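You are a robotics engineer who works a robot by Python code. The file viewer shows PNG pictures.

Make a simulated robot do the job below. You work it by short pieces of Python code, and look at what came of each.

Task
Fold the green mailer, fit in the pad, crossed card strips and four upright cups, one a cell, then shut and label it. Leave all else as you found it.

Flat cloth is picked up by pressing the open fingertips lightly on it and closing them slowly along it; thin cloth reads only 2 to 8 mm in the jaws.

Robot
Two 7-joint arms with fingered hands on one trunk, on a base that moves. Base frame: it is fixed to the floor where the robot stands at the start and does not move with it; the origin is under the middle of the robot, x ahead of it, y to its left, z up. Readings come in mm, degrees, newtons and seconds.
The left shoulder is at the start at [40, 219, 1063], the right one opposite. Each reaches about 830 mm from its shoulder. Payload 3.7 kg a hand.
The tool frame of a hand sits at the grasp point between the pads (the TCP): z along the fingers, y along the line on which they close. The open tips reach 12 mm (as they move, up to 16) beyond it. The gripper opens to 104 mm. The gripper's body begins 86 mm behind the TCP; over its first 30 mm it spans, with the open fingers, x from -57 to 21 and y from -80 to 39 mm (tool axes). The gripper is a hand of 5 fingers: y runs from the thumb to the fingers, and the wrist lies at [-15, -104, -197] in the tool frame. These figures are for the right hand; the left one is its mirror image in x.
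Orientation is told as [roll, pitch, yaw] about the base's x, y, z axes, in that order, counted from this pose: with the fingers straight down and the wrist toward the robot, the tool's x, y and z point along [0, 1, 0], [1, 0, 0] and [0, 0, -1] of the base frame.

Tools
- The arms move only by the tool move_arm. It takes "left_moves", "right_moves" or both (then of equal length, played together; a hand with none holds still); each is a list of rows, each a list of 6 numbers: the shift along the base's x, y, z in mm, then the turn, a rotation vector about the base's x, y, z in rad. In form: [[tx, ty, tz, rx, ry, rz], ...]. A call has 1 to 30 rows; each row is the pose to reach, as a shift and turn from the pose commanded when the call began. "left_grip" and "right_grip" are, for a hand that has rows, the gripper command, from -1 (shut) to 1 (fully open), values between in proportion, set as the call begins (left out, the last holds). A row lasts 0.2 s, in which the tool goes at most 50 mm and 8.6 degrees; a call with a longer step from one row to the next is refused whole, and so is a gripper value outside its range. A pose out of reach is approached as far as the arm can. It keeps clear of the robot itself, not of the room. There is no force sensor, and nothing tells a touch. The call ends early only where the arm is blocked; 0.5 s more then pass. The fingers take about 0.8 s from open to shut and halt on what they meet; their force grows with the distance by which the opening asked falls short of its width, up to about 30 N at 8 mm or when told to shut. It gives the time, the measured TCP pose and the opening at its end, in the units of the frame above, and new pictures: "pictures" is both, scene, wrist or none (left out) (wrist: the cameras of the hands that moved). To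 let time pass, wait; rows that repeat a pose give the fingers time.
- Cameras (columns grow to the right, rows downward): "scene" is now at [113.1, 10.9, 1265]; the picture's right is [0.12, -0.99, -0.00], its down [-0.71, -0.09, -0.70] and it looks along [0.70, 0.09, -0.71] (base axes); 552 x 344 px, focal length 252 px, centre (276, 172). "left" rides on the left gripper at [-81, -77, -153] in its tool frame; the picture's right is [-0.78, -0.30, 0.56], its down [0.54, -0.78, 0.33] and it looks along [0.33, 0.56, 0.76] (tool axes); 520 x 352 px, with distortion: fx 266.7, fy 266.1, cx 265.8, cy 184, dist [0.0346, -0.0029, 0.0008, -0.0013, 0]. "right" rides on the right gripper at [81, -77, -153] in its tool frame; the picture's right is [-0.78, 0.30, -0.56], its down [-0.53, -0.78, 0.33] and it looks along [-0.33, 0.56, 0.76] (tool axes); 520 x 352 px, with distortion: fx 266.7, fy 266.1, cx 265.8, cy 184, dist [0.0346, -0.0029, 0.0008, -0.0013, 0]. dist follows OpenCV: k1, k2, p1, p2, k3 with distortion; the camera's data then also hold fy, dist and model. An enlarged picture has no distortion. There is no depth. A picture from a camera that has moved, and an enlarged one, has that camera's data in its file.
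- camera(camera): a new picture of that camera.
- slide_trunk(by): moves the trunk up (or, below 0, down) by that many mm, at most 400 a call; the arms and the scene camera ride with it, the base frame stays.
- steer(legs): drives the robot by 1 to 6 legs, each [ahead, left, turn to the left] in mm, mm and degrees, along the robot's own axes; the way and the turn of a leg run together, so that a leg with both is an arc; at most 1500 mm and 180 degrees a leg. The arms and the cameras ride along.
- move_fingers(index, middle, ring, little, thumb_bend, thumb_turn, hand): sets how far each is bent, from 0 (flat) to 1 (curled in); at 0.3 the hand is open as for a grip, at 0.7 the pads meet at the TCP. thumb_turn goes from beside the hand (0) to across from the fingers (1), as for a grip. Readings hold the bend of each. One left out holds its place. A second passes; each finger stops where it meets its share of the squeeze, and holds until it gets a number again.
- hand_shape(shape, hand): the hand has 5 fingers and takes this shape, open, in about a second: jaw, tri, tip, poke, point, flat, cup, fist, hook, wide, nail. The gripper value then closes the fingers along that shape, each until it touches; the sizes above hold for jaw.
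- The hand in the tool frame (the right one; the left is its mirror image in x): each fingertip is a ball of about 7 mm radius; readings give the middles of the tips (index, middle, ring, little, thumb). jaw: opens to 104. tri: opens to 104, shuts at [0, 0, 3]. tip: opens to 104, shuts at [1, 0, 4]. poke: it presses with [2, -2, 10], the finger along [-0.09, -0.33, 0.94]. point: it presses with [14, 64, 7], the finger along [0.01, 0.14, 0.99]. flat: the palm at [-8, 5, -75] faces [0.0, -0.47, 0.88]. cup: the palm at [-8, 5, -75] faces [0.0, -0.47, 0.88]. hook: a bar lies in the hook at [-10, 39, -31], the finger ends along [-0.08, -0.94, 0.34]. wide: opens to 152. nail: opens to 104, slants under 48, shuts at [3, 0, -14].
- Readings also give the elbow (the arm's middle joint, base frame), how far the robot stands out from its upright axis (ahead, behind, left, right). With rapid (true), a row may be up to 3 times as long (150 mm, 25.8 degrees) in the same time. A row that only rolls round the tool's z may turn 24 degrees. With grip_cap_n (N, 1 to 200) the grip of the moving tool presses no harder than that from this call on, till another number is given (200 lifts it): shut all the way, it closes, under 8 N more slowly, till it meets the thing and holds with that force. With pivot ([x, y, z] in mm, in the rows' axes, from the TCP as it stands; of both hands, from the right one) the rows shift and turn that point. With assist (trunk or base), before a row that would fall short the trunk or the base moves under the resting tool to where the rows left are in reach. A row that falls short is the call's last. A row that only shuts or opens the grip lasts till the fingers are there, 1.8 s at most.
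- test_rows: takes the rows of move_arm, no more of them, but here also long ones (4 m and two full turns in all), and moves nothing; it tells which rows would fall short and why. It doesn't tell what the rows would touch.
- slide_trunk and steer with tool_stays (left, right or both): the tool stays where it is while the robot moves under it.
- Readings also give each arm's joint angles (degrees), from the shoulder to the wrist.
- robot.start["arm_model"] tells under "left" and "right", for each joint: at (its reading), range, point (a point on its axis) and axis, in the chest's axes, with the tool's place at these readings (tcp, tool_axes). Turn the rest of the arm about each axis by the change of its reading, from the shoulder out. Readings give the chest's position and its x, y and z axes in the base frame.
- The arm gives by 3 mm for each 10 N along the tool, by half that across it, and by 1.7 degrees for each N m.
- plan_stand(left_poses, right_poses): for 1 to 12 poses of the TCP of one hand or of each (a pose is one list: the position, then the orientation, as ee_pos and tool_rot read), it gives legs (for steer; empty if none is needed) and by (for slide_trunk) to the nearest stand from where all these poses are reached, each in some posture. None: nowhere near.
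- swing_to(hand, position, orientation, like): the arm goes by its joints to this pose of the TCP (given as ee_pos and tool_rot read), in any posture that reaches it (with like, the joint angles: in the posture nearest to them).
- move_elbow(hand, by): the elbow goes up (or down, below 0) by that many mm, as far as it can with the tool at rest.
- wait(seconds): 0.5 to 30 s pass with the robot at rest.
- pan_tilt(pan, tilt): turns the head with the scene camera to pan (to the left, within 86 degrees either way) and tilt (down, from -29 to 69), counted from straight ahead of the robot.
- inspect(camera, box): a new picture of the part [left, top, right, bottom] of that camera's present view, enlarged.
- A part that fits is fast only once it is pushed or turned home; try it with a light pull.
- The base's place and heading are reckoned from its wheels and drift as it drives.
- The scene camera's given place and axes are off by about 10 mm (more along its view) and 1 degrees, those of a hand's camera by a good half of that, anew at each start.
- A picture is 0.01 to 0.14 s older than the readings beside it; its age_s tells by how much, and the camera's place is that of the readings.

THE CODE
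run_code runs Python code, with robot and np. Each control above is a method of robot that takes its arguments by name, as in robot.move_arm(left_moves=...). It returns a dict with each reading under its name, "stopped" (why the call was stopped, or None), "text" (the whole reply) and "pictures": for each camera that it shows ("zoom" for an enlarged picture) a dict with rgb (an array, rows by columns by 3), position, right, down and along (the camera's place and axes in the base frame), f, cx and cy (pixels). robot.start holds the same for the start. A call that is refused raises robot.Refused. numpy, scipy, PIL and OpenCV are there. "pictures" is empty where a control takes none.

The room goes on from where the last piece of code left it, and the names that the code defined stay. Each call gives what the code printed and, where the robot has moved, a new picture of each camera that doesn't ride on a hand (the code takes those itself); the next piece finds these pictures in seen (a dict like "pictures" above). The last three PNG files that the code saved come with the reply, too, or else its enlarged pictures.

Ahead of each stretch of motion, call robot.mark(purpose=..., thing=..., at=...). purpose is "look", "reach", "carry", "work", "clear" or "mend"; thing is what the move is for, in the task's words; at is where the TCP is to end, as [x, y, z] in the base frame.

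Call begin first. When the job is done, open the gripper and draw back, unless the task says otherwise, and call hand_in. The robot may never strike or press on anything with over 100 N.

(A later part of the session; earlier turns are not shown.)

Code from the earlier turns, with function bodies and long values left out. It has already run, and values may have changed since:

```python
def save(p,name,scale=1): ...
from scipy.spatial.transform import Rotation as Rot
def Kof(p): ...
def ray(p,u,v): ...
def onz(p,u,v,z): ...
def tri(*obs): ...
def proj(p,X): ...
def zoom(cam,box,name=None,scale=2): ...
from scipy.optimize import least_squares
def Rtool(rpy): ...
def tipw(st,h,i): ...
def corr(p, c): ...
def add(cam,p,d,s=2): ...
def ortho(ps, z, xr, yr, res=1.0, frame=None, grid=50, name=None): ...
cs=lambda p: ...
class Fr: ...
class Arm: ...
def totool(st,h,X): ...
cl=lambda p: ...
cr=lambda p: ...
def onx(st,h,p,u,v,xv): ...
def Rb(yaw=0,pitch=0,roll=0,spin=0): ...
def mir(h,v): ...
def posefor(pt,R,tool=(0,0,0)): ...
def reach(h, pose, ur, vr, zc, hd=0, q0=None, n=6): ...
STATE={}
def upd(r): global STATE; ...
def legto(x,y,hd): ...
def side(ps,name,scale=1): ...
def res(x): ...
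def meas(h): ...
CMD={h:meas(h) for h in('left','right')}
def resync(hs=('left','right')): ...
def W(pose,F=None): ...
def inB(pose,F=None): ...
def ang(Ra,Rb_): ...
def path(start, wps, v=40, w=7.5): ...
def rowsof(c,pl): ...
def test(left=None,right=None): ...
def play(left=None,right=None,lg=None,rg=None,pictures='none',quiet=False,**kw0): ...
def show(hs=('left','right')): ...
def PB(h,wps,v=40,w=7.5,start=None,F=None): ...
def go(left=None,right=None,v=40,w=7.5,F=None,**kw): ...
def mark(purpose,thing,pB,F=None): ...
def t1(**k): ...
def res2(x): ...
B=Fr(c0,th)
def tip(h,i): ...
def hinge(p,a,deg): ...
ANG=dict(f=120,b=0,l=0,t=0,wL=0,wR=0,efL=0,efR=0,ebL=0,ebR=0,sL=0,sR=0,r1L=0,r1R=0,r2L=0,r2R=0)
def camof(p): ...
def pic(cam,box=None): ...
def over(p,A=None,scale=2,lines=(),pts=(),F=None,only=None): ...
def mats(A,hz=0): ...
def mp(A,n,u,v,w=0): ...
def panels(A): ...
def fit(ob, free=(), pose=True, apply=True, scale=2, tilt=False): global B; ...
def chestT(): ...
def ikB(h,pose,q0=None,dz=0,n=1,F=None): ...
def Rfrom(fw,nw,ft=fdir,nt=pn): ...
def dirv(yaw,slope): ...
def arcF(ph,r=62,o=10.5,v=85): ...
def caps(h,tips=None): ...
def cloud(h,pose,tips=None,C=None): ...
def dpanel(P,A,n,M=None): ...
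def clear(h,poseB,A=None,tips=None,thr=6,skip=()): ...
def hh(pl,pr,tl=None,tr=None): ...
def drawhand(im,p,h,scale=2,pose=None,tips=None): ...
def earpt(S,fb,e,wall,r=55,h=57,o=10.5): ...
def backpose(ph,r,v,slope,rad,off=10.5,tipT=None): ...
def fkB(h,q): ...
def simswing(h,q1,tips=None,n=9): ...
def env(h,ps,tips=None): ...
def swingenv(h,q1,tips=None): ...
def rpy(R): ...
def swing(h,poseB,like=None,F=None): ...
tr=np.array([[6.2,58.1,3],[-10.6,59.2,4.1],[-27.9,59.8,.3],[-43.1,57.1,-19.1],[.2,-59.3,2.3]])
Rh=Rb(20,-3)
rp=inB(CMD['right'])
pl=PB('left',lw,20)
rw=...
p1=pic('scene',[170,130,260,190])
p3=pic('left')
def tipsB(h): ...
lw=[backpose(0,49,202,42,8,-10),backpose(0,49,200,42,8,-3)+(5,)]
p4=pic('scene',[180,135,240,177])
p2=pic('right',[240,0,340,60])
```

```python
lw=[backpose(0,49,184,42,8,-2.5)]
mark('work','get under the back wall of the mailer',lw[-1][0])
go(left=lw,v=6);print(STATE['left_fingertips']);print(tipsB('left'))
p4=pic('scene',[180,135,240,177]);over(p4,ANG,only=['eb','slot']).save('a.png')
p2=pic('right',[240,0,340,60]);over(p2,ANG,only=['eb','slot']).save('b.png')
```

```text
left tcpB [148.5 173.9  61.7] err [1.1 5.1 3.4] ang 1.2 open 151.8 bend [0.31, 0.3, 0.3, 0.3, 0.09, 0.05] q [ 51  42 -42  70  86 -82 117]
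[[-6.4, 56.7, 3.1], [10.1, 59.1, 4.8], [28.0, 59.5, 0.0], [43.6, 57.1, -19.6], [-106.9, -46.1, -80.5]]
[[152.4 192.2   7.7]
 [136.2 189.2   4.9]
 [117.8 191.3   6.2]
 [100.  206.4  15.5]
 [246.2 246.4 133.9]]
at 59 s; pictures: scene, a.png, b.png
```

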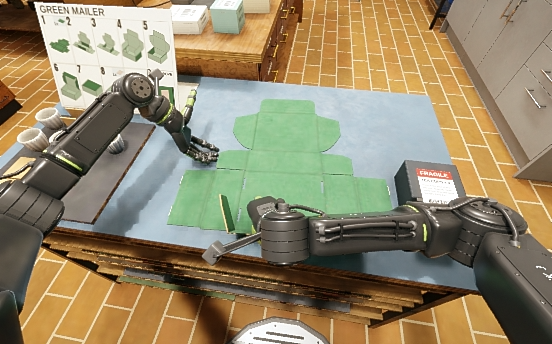

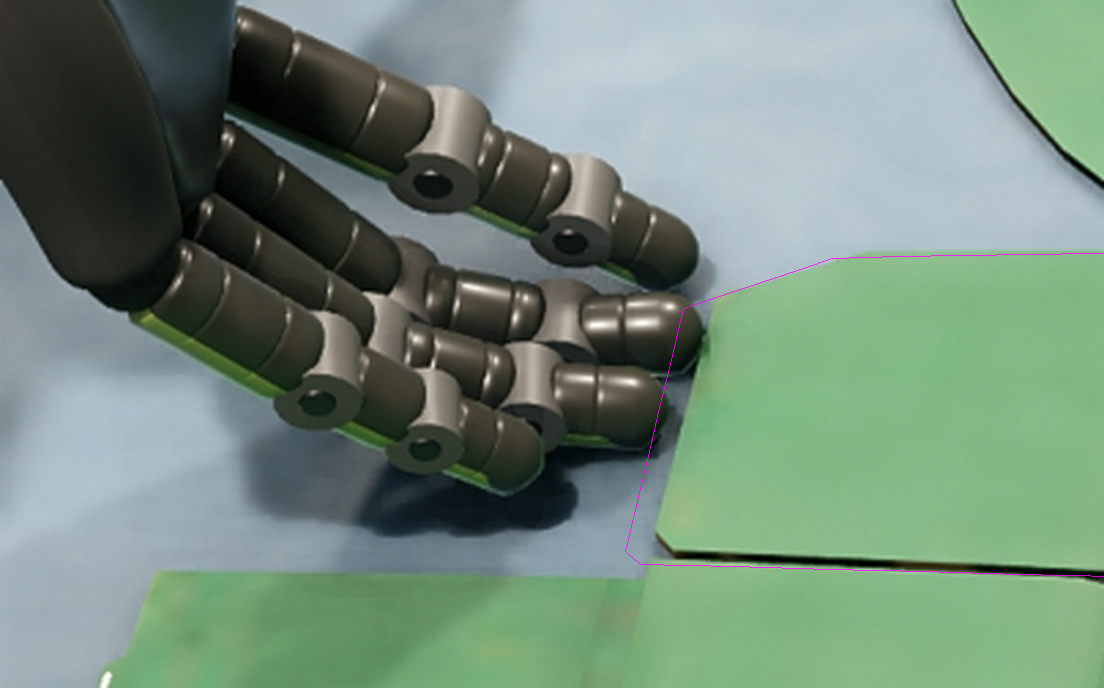

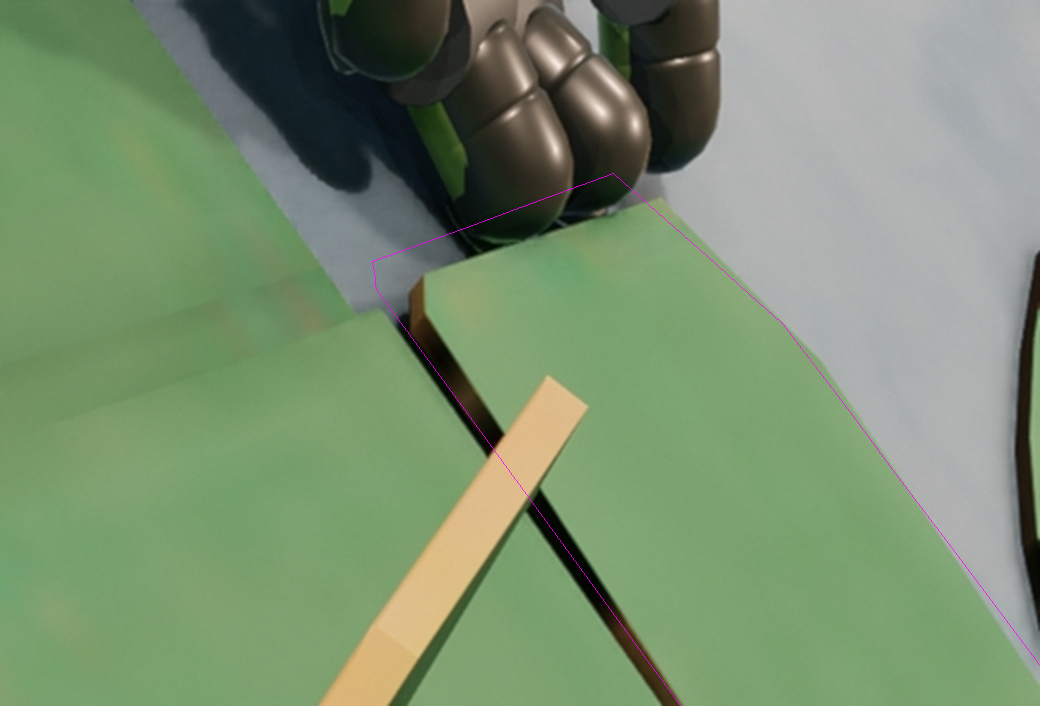

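```python
lw=[backpose(0,49,182,42,8,-16)]
mark('work','lift the back ear of the mailer',lw[-1][0])
go(left=lw,v=4);print(STATE['left_fingertips']);print(tipsB('left'))
p4=pic('scene',[180,135,240,177]);over(p4,ANG,only=['eb','slot']).save('a.png')
p2=pic('right',[240,0,340,60]);over(p2,ANG,only=['eb','slot']).save('b.png')
```

```text
left tcpB [148.  168.2  72. ] err [0.7 1.3 0.2] ang 0.3 open 151.8 bend [0.31, 0.34, 0.3, 0.3, 0.09, 0.05] q [ 51  43 -42  72  86 -82 118]
[[-6.4, 56.7, 3.1], [11.4, 54.2, 4.3], [28.0, 59.5, 0.0], [43.6, 57.1, -19.6], [-106.9, -46.1, -80.5]]
[[152.  185.5  17.7]
 [134.7 181.2  19.7]
 [117.4 184.7  16.2]
 [ 99.6 200.   25.3]
 [246.  241.7 142.9]]
at 61 s; pictures: scene, a.png, b.png
```

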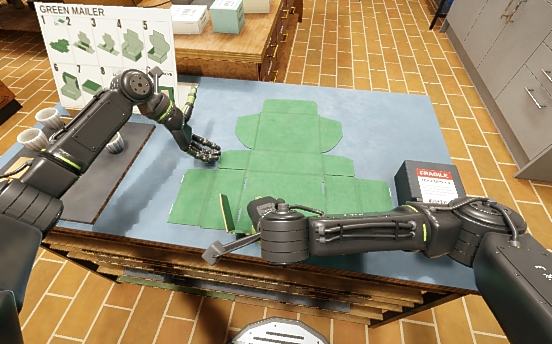

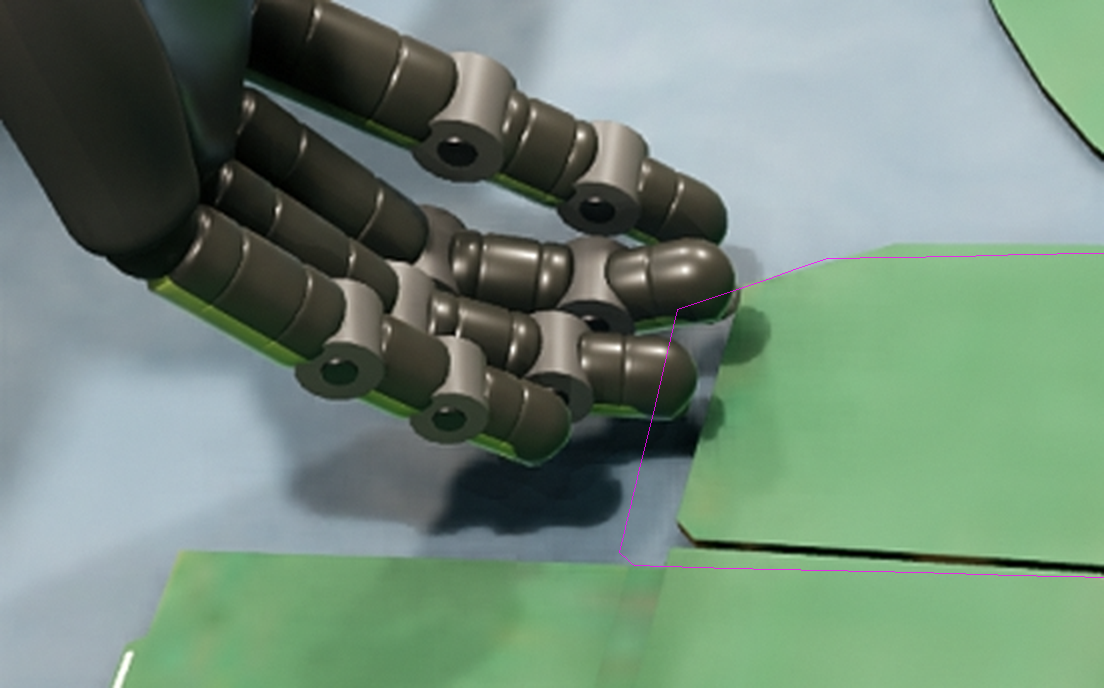

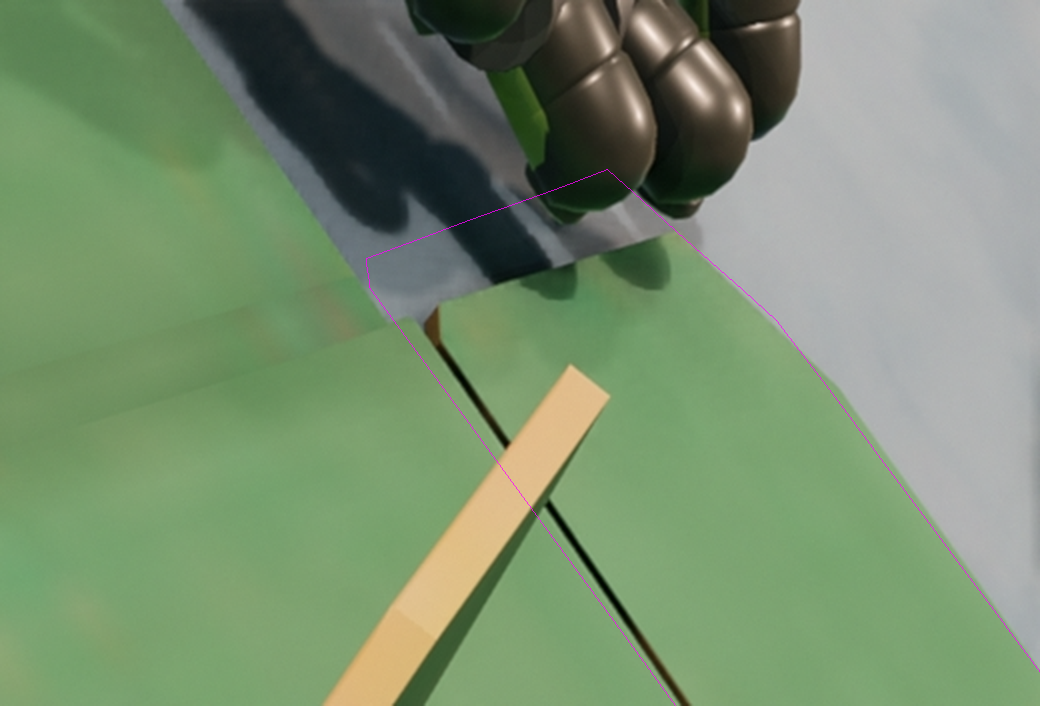

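```python
p1=pic('scene',[160,90,440,260]);over(p1).save('a.png')
```

```text
at 63 s; pictures: a.png
```

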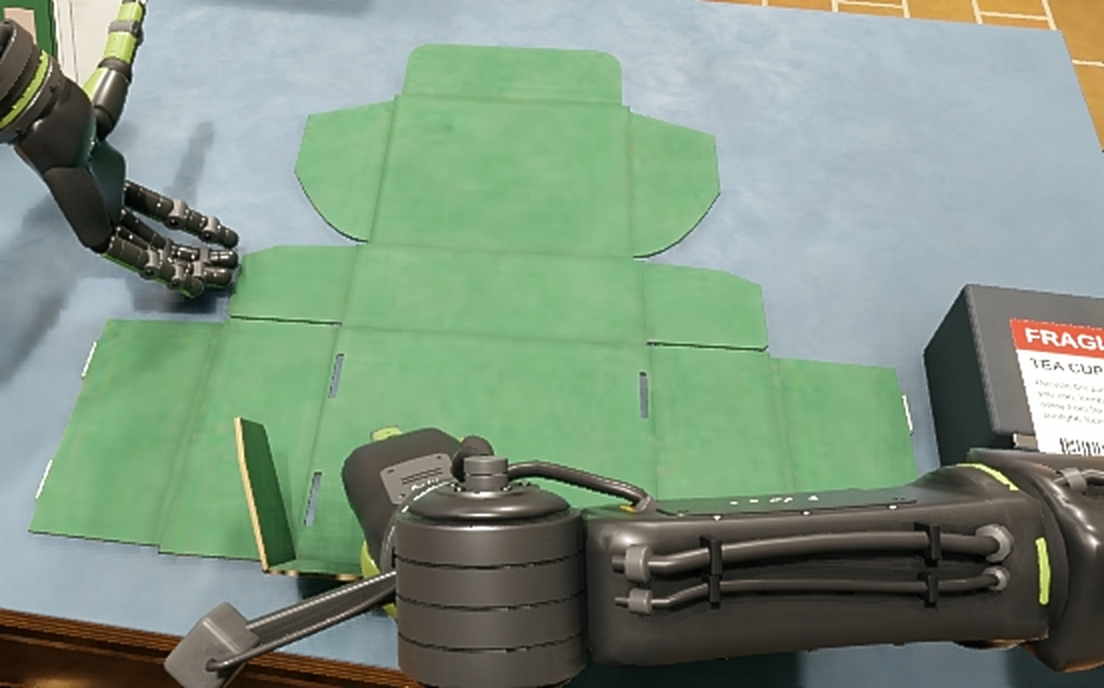

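```python
fit([(p1,'base',(45.5,101.1),(336,375)),(p1,'base',(-46,101.1),(314,498)),(p1,'base',(45.5,-101.1),(643,394)),(p1,'base',(88.4,105.3),(341,324)),(p1,'base',(88.4,-105.3),(648,343)),(p1,'inL',(-80,267.7),(30,532)),(p1,'inR',(80,-267.7),(897,369)),(p1,'wingL',(300,165),(307,114))])
print(B.inv(onz(p1,924/2,357/2,800)),tipsB('left'),tipsB('right'))
tl=np.array(STATE['left_fingertips']);tl[1]=[10.8,56,4.2]
def earlift(e,push):
    a=np.radians(e);return backpose(0,47,103.7+82.3*np.cos(a)+10-push,42,8,-(82.3*np.sin(a)+5))
lw=[backpose(0,47,202,42,8,-14)+(12,),backpose(0,47,201,42,8,-4.5)+(8,),earlift(0,3)+(5,)]+[earlift(e,p)+(5,) for e,p in((4,5),(10,6.5),(18,8),(26,9),(32,10))]
mark('mend','lift the back ear of the mailer',lw[-1][0])
go(left=lw);print(STATE['left_fingertips']);print(tipsB('left'))
p4=pic('scene',[180,125,260,180]);over(p4,ANG,only=['eb','slot']).save('a.png')
p2=pic('right',[220,0,380,105]);over(p2,ANG,only=['eb','slot']).save('b.png')
```

```text
shift [-2.4 -4.3] turn -2.52 {} res [0.6 0.3 0.6 0.1 0.2 0.9 0.9 1.6]
[  91.91 -289.55   -2.38] [[145.9 196.4  17.7]
 [128.8 191.3  19.7]
 [111.4 194.1  16.2]
 [ 92.9 208.6  25.3]
 [237.4 256.7 142.9]] [[ -48.2   68.8    8.1]
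 [ -41.1   53.1    8.1]
 [ -33.5   38.    11.1]
 [ -29.8   23.3   30.7]
 [-155.1   17.9   13.4]]
left tcpB [147.5 159.2 103.5] err [ 1.4 -0.7  0.8] ang 0.3 open 151.9 bend [0.31, 0.3, 0.3, 0.3, 0.08, 0.05] q [ 55  40 -42  71  86 -87 119]
[[-6.4, 56.7, 3.1], [10.7, 59.6, 4.8], [28.0, 59.5, 0.0], [44.0, 55.3, -19.4], [-106.9, -46.1, -80.5]]
[[151.3 176.4  49.1]
 [134.5 173.4  45.9]
 [116.7 175.4  47.7]
 [ 98.5 189.8  58.4]
 [245.2 233.6 173.9]]
at 67 s; pictures: scene, a.png, b.png
```

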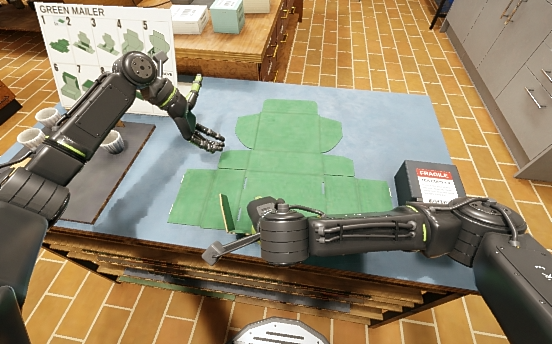

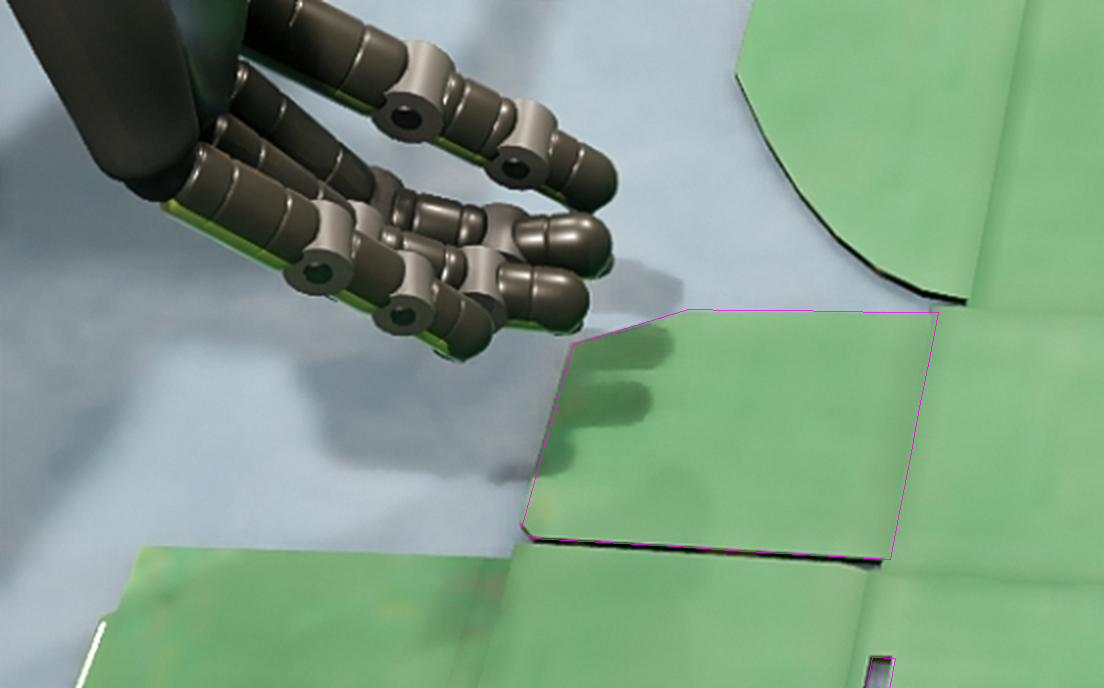

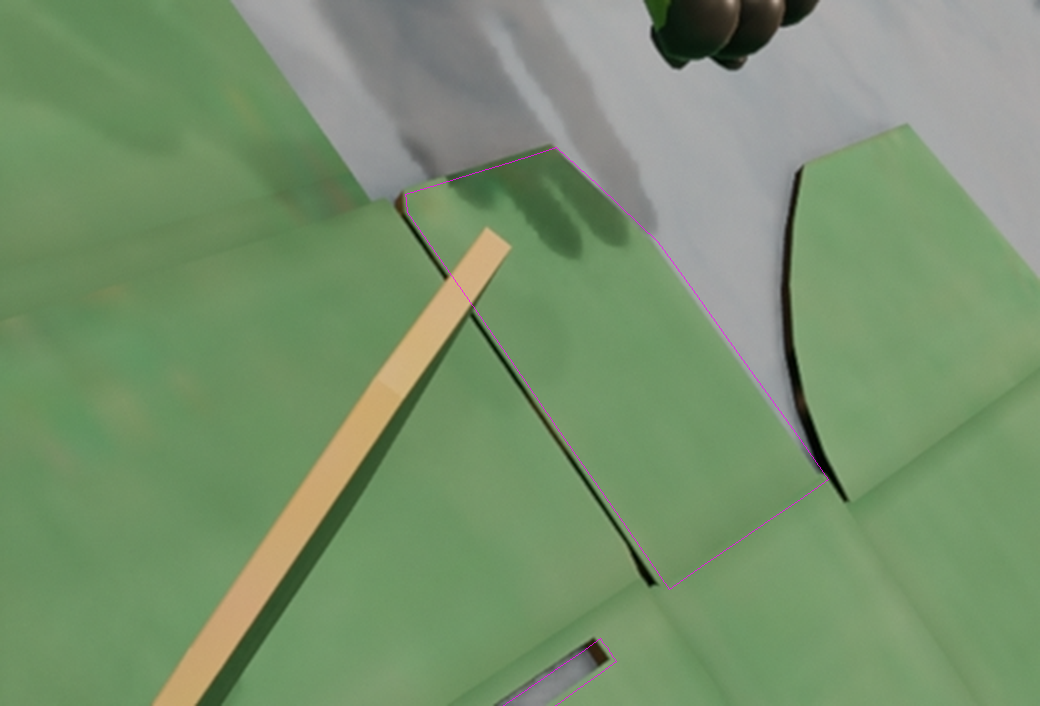

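```python
tl=np.array([[-6.2,57.5,3.2],[10.8,59.2,4],[28,59.5,0],[43.8,56,-19.5],[-106.9,-46.1,-80.5]])
def rolled(pose,deg,p=(0,-110,-2.5),ax=(1,0,0)):
    M=hinge(p,ax,deg);return (M[:3,:3]@pose[0]+M[:3,3],M[:3,:3]@pose[1])
fa=64
pin=(mp(dict(ANG,f=fa),'front',-86.3-50,38,-1.5),Rb(0,90-fa))
rp=inB(CMD['right'])
rw=[(rp[0]+[0,0,14],rp[1],15),pin]
pr=PB('right',rw,15)
for q in pr: q=inB(q);print(q[0].round(),clear('right',q,ANG,tr,thr=4))
lw=[backpose(0,47,205,30,14,-40),backpose(0,47,215,20,14,-15)]
print(env('left',lw[-1],tl),clear('left',lw[-1],ANG,tl))
t1(left=PB('left',lw,15),right=pr+PB('right',[rolled(pin,9)],start=pr[-1]))
```

```text
[-100.   38.   20.] ['front-th -0']
[-100.   38.   26.] []
[-101.   38.   31.] []
[-102.   38.   35.] []
[-103.   38.   38.] []
[-104.   38.   41.] []
[-106.   38.   43.] []
[-107.   38.   44.] []
[-110.   38.   44.] []
(np.float64(98.31809428453928), np.float64(233.6848168748839), np.float64(7.060584765084272)) []
every row is in reach
at 69 s; pictures: scene
```

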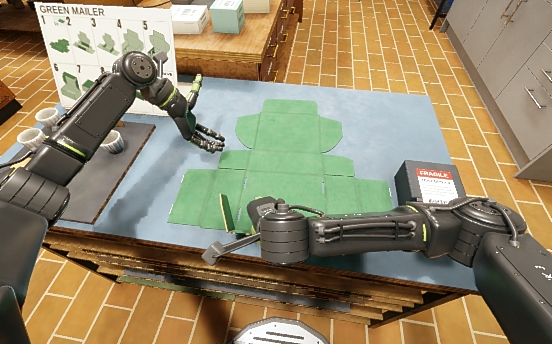

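```python
mark('reach','front wall of the mailer',pin[0])
play(left=PB('left',lw,15),right=pr)
def grip(h,g,cap=None,pictures='none'):
    kw={h+'_moves':[[0,0,0,0,0,0]],h+'_grip':g}
    if cap: kw['grip_cap_n']=cap
    if pictures!='none': kw['pictures']=pictures
    r=upd(robot.move_arm(**kw));show([h]);return r
grip('right',-1);print(STATE['right_fingertips'])
mark('work','tilt the mailer to raise its back ear',rolled(pin,9)[0])
go(right=[rolled(pin,9)],v=10,w=3)
p4=pic('scene',[150,90,430,265]);over(p4).save('a.png')
p2=pic('right');over(p2).save('b.png')
```

```text
left tcpB [142.8 222.   74.5] err [ 0.5 -1.5  0.5] ang 0.2 open 151.9 bend [0.31, 0.3, 0.3, 0.3, 0.08, 0.05] q [ 41  44 -29  61 105 -78  99]
right tcpB [-109.6   37.8   43.4] err [-0.  -0.2 -0.9] ang 0.5 open 97.1 bend [0.3, 0.3, 0.3, 0.3, 0.35, 0.97] q [  40    3  -96  120  -26 -115   83]
right tcpB [-109.5   38.    43.6] err [ 0.  -0.  -0.7] ang 0.5 open 0.0 bend [0.7, 0.71, 0.71, 0.71, 0.69, 1.0] q [  40    3  -96  120  -26 -115   83]
[[6.1, 2.7, 4.0], [-10.8, 3.8, 3.3], [-28.4, 3.4, 1.2], [-42.3, 3.2, -12.3], [-0.1, -9.3, 2.7]]
right tcpB [-111.    29.1   66.8] err [-1.5  0.3 -0. ] ang 0.7 open 0.0 bend [0.7, 0.71, 0.71, 0.72, 0.69, 1.0] q [  36    8  -90  128  -29 -111   82]
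at 76 s; pictures: scene, a.png, b.png
```

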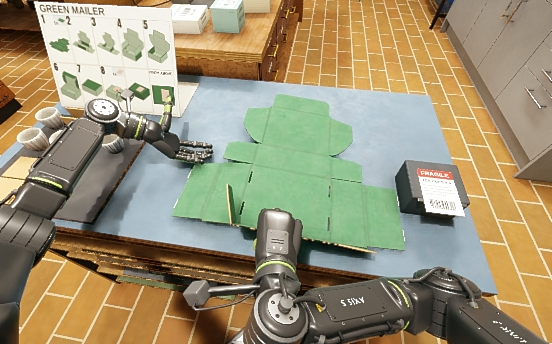

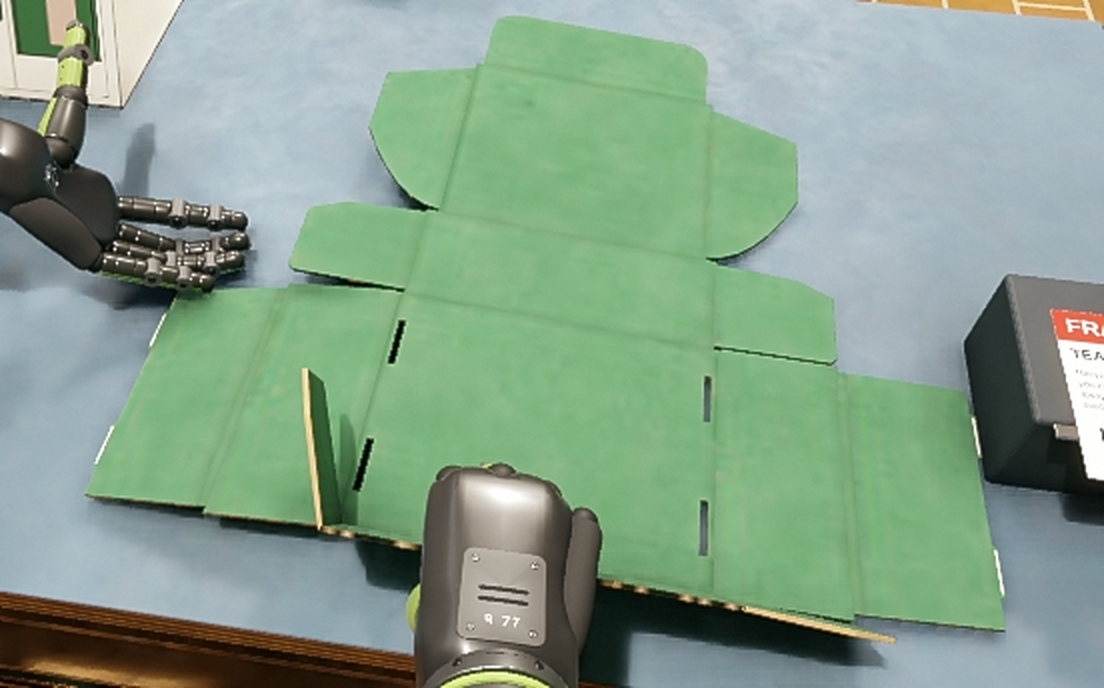

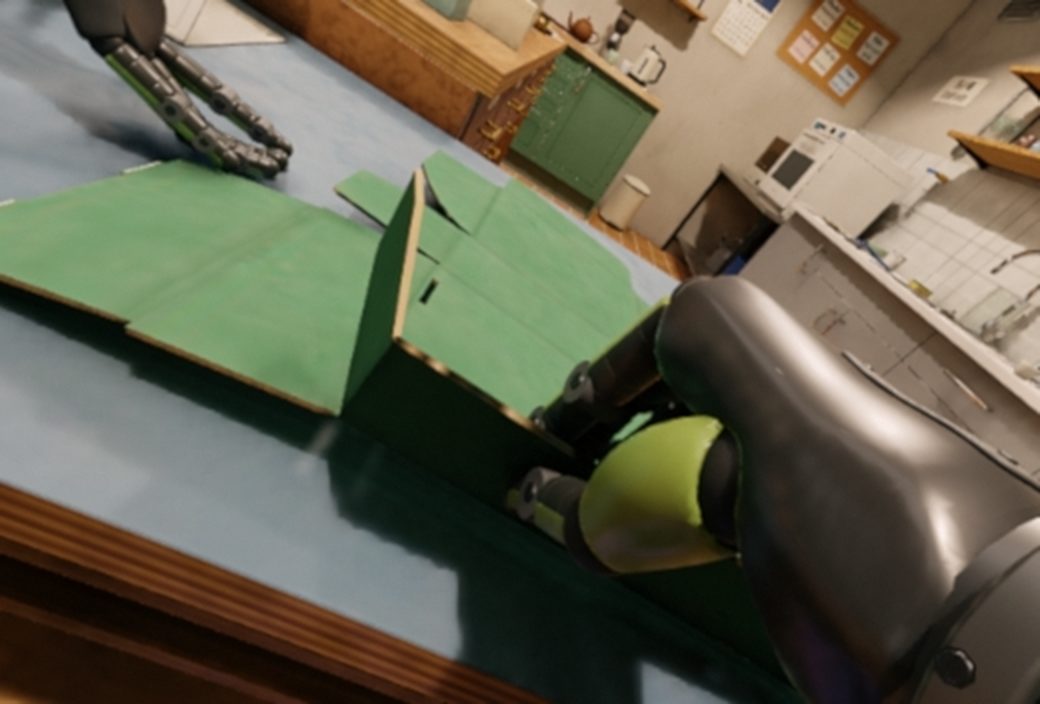

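```python
def fit6(ob,free=(),scale=2,extra=None):
    def unpack(x):
        A=dict(ANG);A.update(zip(free,x[6:]));Rm=Rot.from_euler('xyz',x[3:6],degrees=True).as_matrix()
        return A,(lambda P:B(np.asarray(P)@Rm.T+x[:3]))
    def rs(x):
        A,F=unpack(x);r=[(proj(p,F(mp(A,n,*q)))[0]-np.array(px)/scale) for p,n,q,px in ob]
        return np.r_[np.concatenate(r),x[:6]*1e-3,(x[6:]-[ANG[k] for k in free])*1e-2]
    s=least_squares(rs,np.r_[np.zeros(6),[ANG[k] for k in free]]);A,F=unpack(s.x)
    print('pose',s.x[:6].round(1),{k:round(A[k],1) for k in free},'res',np.abs(s.fun[:2*len(ob)]).reshape(-1,2).max(1).round(1))
    return A,F,s.x[:6]
A6,F6,x6=fit6([(p4,'base',(45.5,101.1),(397,341)),(p4,'base',(-46,101.1),(363,465)),(p4,'base',(45.5,-101.1),(707,399)),(p4,'base',(-46,-101.1),(704,528)),(p4,'base',(88.4,105.3),(404,290)),(p4,'base',(88.4,-105.3),(715,347)),
 (p4,'inL',(-80,267.7),(86,494)),(p4,'sideL',(-87.5,185.5),(203,513)),(p4,'inR',(-80,-267.7),(1004,630)),(p4,'wingL',(300,165),(386,73)),(p4,'wingR',(300,-165),(796,144)),(p4,'lid',(167,97.5),(439,209)),(p4,'lid',(167,-97.5),(708,259)),(p4,'lid',(333,97.5),(476,65)),
 (p4,'ebL',(146,186),(311,207)),(p4,'ebL',(92,186),(289,264)),(p4,'efL',(-146,186),(310,369)),
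 (p2,'base',(-46,101.1),(429,291)),(p2,'ebL',(92,186),(334,187)),(p2,'ebL',(146,186),(364,169)),(p2,'wingL',(300,165),(441,151)),(p2,'sideL',(-87.5,185.5),(126,325)),(p2,'efL',(-146,186),(424,170)),(p2,'front',(-164.3,105),(404,338))],['f','efL','ebL','sL','sR','b','l','wL','r2L'])
for n,q in [('ebL',(146,186)),('ebL',(92,186)),('back',(165,105)),('back',(86,105)),('inL',(80,268)),('sideL',(87,185)),('inR',(62,-271)),('base',(86,-106)),('base',(-86,-106))]: print(n,q,B.inv(F6(mp(A6,n,*q))).round(1))
print(B.inv(onz(p4,964/2,365/2,800)),B.inv(onz(p4,984/2,483/2,800)),tipsB('left'))
```

```text
pose [ -6.2 -10.3  22.6   7.2   0.1  -4.3] {'f': np.float64(59.0), 'efL': np.float64(70.7), 'ebL': np.float64(-7.3), 'sL': np.float64(-16.0), 'sR': np.float64(4.7), 'b': np.float64(-4.0), 'l': np.float64(3.6), 'wL': np.float64(-4.4), 'r2L': np.float64(-2.4)} res [ 3.9  3.5  1.8  0.9  4.6  2.   0.4  1.1  0.7  0.6  3.1  2.4  1.1  2.6  1.7  0.7  3.3 31.6  1.9  1.2  0.7  4.9 11.1  2. ]
ebL (146, 186) [152.5 164.   31.3]
ebL (92, 186) [ 98.7 167.5  35.1]
back (165, 105) [166.   81.9  30.2]
back (86, 105) [87.4 87.1 35.7]
inL (80, 268) [ 93.5 247.6   8. ]
sideL (87, 185) [ 94.3 165.9  23.9]
inR (62, -271) [  35.2 -284.2    2. ]
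base (86, -106) [  71.6 -121.6    9.1]
base (-86, -106) [ -99.9 -108.7    9.3]
[  77.01 -286.21   -2.38] [ -11.36 -280.59   -2.38] [[150.3 218.6  17.9]
 [134.2 212.7  15. ]
 [116.2 213.2  15. ]
 [ 91.3 226.3  17.1]
 [225.5 328.7 117.5]]
at 76 s; pictures: none, as the robot has not moved
```

```python
A6,F6,x6=fit6([(p4,'base',(45.5,101.1),(397,341)),(p4,'base',(-46,101.1),(363,465)),(p4,'base',(45.5,-101.1),(707,399)),(p4,'base',(-46,-101.1),(704,528)),(p4,'base',(88.4,105.3),(404,290)),(p4,'base',(88.4,-105.3),(715,347)),
 (p4,'inL',(-80,267.7),(86,494)),(p4,'sideL',(-87.5,185.5),(203,513)),(p4,'inR',(-80,-267.7),(1004,630)),(p4,'wingL',(300,165),(386,73)),(p4,'wingR',(300,-165),(796,144)),(p4,'lid',(167,97.5),(439,209)),(p4,'lid',(167,-97.5),(708,259)),(p4,'lid',(333,97.5),(476,65)),
 (p4,'ebL',(146,186),(311,207)),(p4,'ebL',(92,186),(289,264)),(p4,'efL',(-146,186),(310,369)),
 (p2,'base',(45.5,101.1),(429,291)),(p2,'ebL',(92,186),(334,187)),(p2,'ebL',(146,186),(364,169)),(p2,'wingL',(300,165),(441,151)),(p2,'sideL',(-87.5,185.5),(126,322)),(p2,'efL',(-146,186),(424,170))],['f','efL','ebL','sL','sR','b','l','wL','r2L'])
for n,q in [('ebL',(146,186)),('ebL',(92,186)),('back',(165,105)),('back',(86,105)),('inL',(80,268)),('sideL',(87,185)),('inR',(62,-271)),('base',(86,-106)),('base',(-86,-106)),('tuck',(405,-75))]: print(n,q,B.inv(F6(mp(A6,n,*q))).round(1))
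over(p2,A6,F=F6).save('a.png')
over(pic('scene',[370,150,450,240])).save('b.png')
```

```text
pose [-6.1 -9.2 16.2  5.1  0.7 -4.4] {'f': np.float64(62.9), 'efL': np.float64(72.9), 'ebL': np.float64(0.8), 'sL': np.float64(-7.9), 'sR': np.float64(3.6), 'b': np.float64(0.2), 'l': np.float64(0.7), 'wL': np.float64(1.5), 'r2L': np.float64(-10.2)} res [0.8 0.7 0.4 1.1 0.5 0.4 0.4 0.9 0.5 0.6 0.8 0.6 1.2 0.6 0.9 0.8 1.2 0.5 1.  0.8 0.6 1.6 0.6]
ebL (146, 186) [153.8 164.2  32.2]
ebL (92, 186) [ 99.9 168.4  32.7]
back (165, 105) [166.5  82.5  23.7]
back (86, 105) [87.7 88.5 24.4]
inL (80, 268) [ 93.7 249.4   3.3]
sideL (87, 185) [ 94.7 168.1  20.7]
inR (62, -271) [  34.9 -283.7    1.5]
base (86, -106) [  71.5 -121.     5.7]
base (-86, -106) [-100.  -108.     7.9]
tuck (405, -75) [ 391.9 -114.9    8.2]
at 76 s; pictures: a.png, b.png
```

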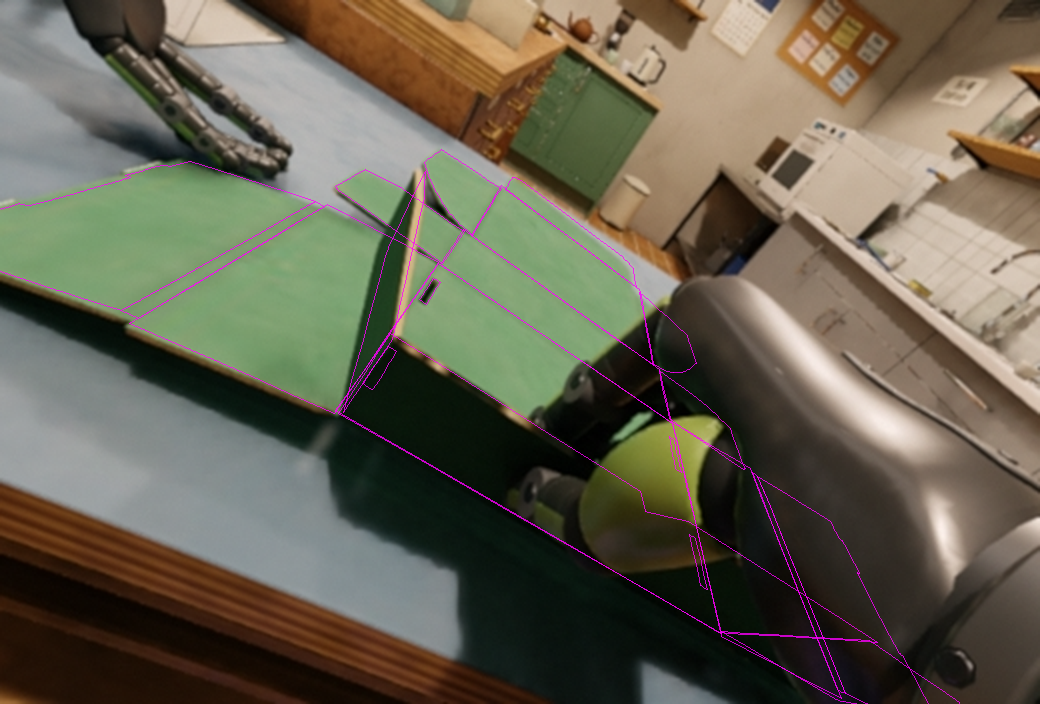

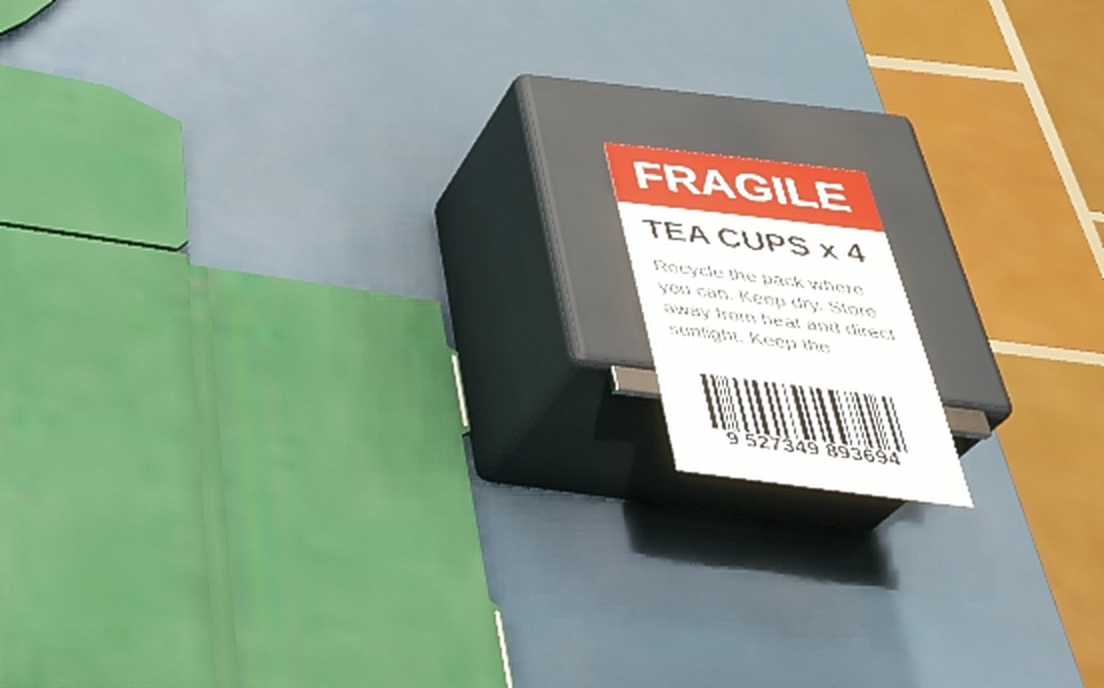

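```python
B=Fr(B([-6.1,-9.2,0]),B.th+np.radians(-4.4));ANG.update(f=63,efL=72)
lw=[backpose(0,60,205,18,2,-13),backpose(0,60,170,18,1,-12.5)]
for q in lw: print(np.round(env('left',q,tl)))
mark('reach','back wall of the mailer',lw[-1][0])
go(left=lw,v=14);print(tipsB('left'))
p4=pic('scene',[150,90,430,265]);over(p4).save('a.png')
p2=pic('right',[0,0,300,200]);over(p2).save('b.png')
```

```text
[ 91. 259.   5.]
[109. 262.   4.]
left tcpB [157.5 177.6  71.4] err [ 0.5 -0.7  0.1] ang 0.4 open 151.9 bend [0.31, 0.3, 0.3, 0.29, 0.08, 0.05] q [ 60  27 -38  28 101 -93  79]
[[164.2 170.9  15.1]
 [147.1 168.7  12.2]
 [129.7 173.1  12. ]
 [114.  191.1  13.6]
 [261.2 265.1 112.1]]
at 78 s; pictures: scene, a.png, b.png
```

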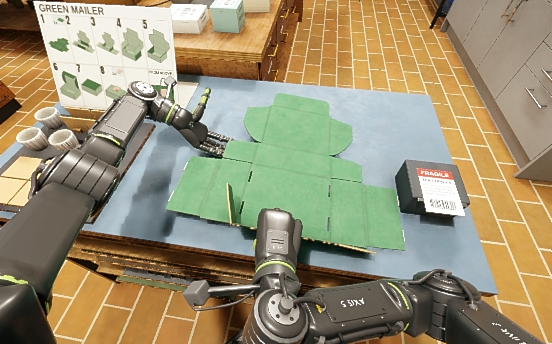

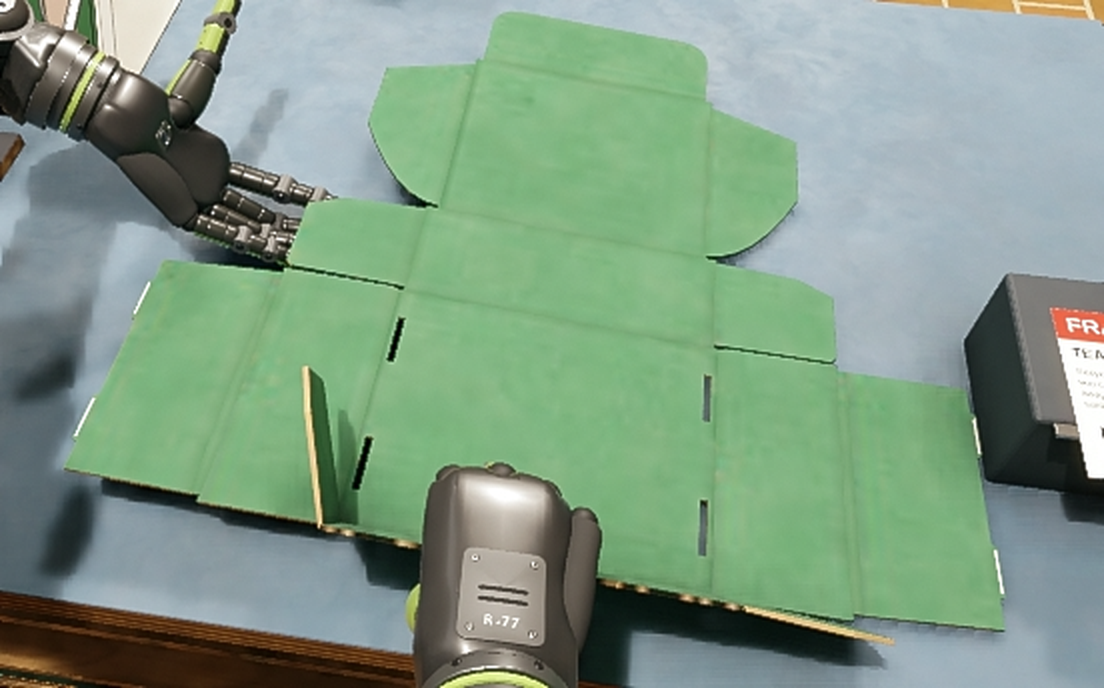

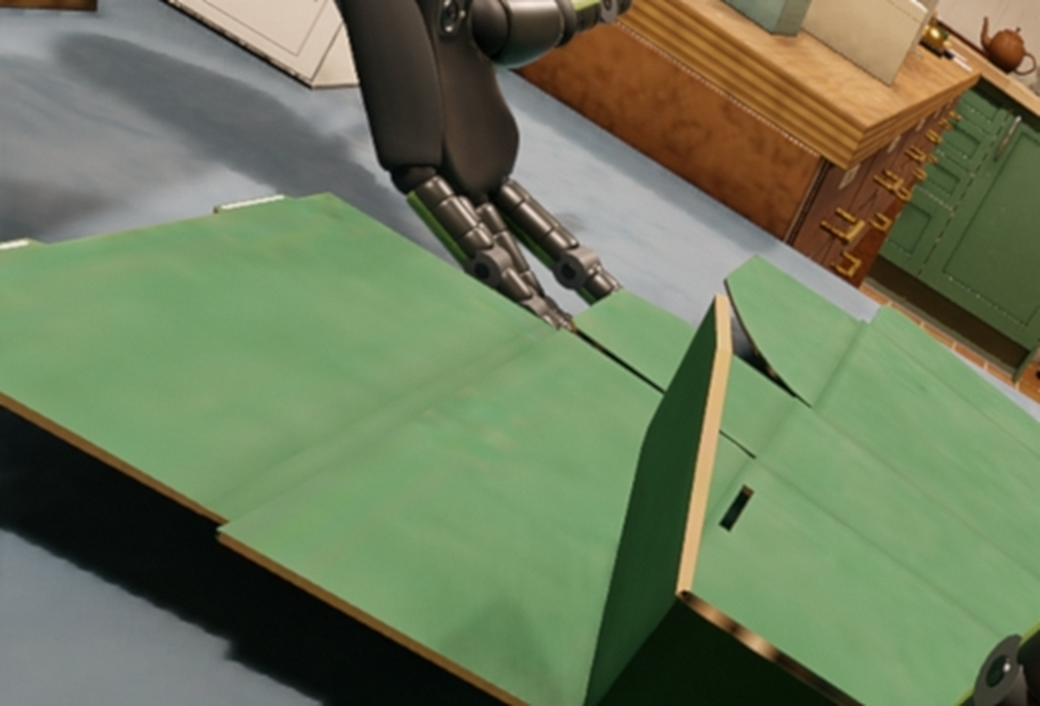

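```python
def movedF(s,dyaw,dp,piv,F0=None):
    F0=F0 or B;M=hinge(piv,(0,0,1),dyaw*s);return Fr(F0(M[:3,3]+np.array(dp)*s),F0.th+np.radians(dyaw*s))
rp=inB(CMD['right']);lp0=inB(CMD['left']);lp1=backpose(0,57,98,17,1,-12.5)
from scipy.spatial.transform import Slerp
def lerp(a,b,s): return (a[0]+(b[0]-a[0])*s,Slerp([0,1],Rot.from_matrix([a[1],b[1]]))([s]).as_matrix()[0])
ss=np.linspace(0,1,7)[1:];Fs=[movedF(s,7,(-10,14,0),rp[0]) for s in ss]
pl=[W(lerp(lp0,lp1,s),F) for s,F in zip(ss,Fs)];pr=[W(rp,F) for F in Fs]
t1(left=pl,right=pr)
mark('work','turn the mailer and get under its back wall',lp1[0],Fs[-1])
play(left=pl,right=pr,quiet=True);B=Fs[-1];show();print(tipsB('left'))
p4=pic('scene',[150,90,430,265]);over(p4).save('a.png')
p2=pic('right',[0,0,300,200]);over(p2).save('b.png')
```

```text
every row is in reach
left tcpB [154.3 108.3  73.2] err [0.4 1.  2.1] ang 0.4 open 152.0 bend [0.31, 0.31, 0.3, 0.32, 0.08, 0.05] q [ 45  35 -33  58 104 -81  96]
right tcpB [-107.6   29.9   66.7] err [-1.5 -0.1 -0.1] ang 0.4 open 0.0 bend [0.69, 0.71, 0.72, 0.72, 0.69, 1.0] q [  30    9  -87  129  -31 -102   75]
[[161.1 100.7  17. ]
 [144.8  99.   16. ]
 [126.7 102.9  13.8]
 [109.3 121.2  18. ]
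 [258.2 196.1 112.8]]
at 80 s; pictures: scene, a.png, b.png
```

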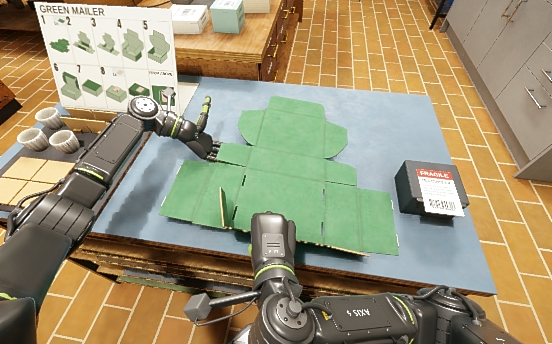

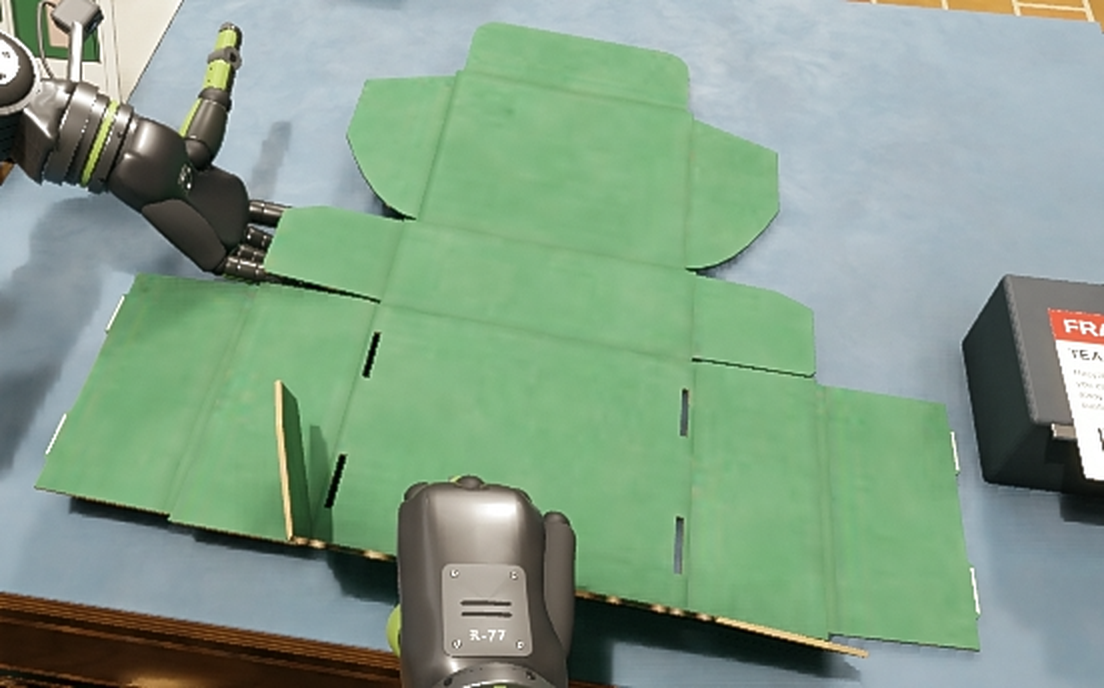

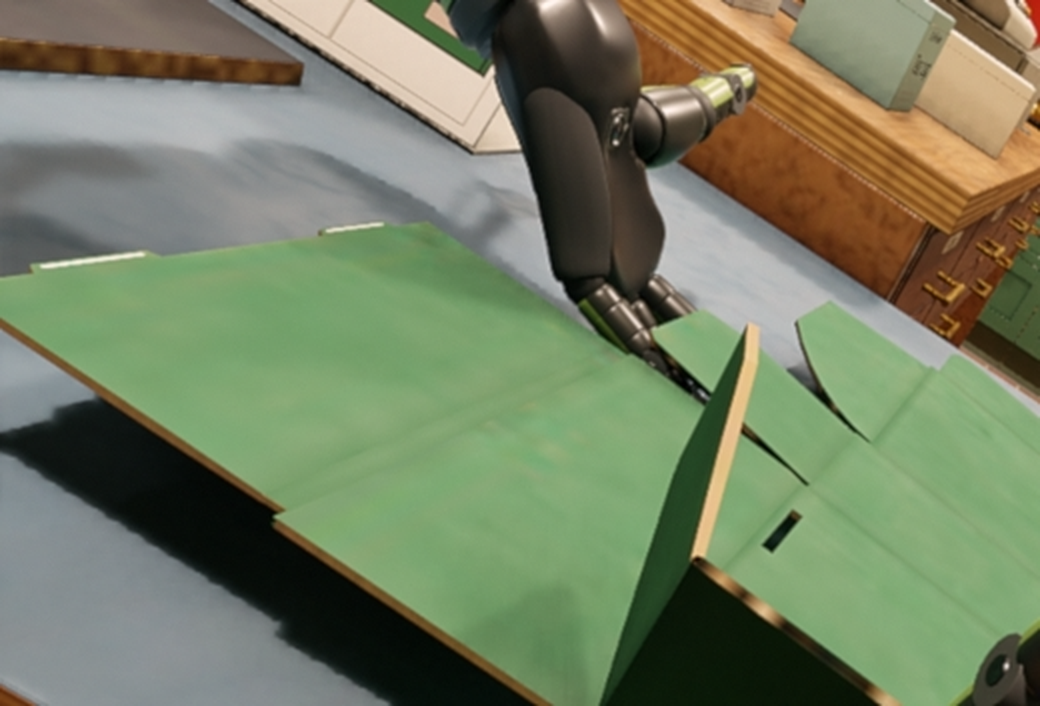

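```python
A6,F6,x6=fit6([(p4,'base',(45.5,101.1),(372,354)),(p4,'base',(-46,101.1),(335,481)),(p4,'base',(45.5,-101.1),(684,412)),(p4,'base',(-46,-101.1),(679,545)),(p4,'base',(88.4,105.3),(380,300)),(p4,'base',(88.4,-105.3),(693,359)),
 (p4,'inL',(-80,267.7),(35,486)),(p4,'sideL',(-87.5,185.5),(167,520)),(p4,'inR',(-80,-267.7),(979,650)),(p4,'wingL',(300,165),(364,80)),(p4,'wingR',(300,-165),(778,154)),(p4,'lid',(167,97.5),(416,218)),(p4,'lid',(167,-97.5),(687,268)),(p4,'lid',(333,97.5),(456,71)),
 (p4,'ebL',(146,186),(287,209)),(p4,'ebL',(92,186),(263,266)),(p4,'efL',(-146,186),(283,381)),
 (p2,'base',(45.5,101.1),(781,531)),(p2,'ebL',(92,186),(651,329)),(p2,'ebL',(146,186),(699,310)),(p2,'wingL',(300,165),(829,302)),(p2,'sideL',(-87.5,185.5),(274,515)),(p2,'efL',(-146,186),(759,325))],['f','efL','ebL','sL','sR','b','l','wL','r2L'])
Bn=Fr(B([x6[0],x6[1],0]),B.th+np.radians(x6[5]))
print(np.array([Bn.inv(tipw(STATE,'left',i)) for i in range(5)]).round(1), np.degrees(Bn.th))
```

```text
pose [ -6.8 -13.7  16.2   5.6  -0.7  -6.8] {'f': np.float64(68.7), 'efL': np.float64(72.7), 'ebL': np.float64(6.4), 'sL': np.float64(-0.1), 'sR': np.float64(3.8), 'b': np.float64(-2.2), 'l': np.float64(2.1), 'wL': np.float64(1.1), 'r2L': np.float64(-3.7)} res [0.7 0.6 0.4 1.1 0.6 0.8 0.4 0.6 0.1 0.7 0.4 0.9 0.9 0.3 1.2 0.9 0.8 1.1 0.6 2.4 0.7 0.6 0.3]
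[[153.  133.6  17. ]
 [137.1 130.   16. ]
 [118.6 131.7  13.8]
 [ 99.1 147.8  18. ]
 [238.1 239.8 112.8]] 16.98562457049858
at 80 s; pictures: none, as the robot has not moved
```

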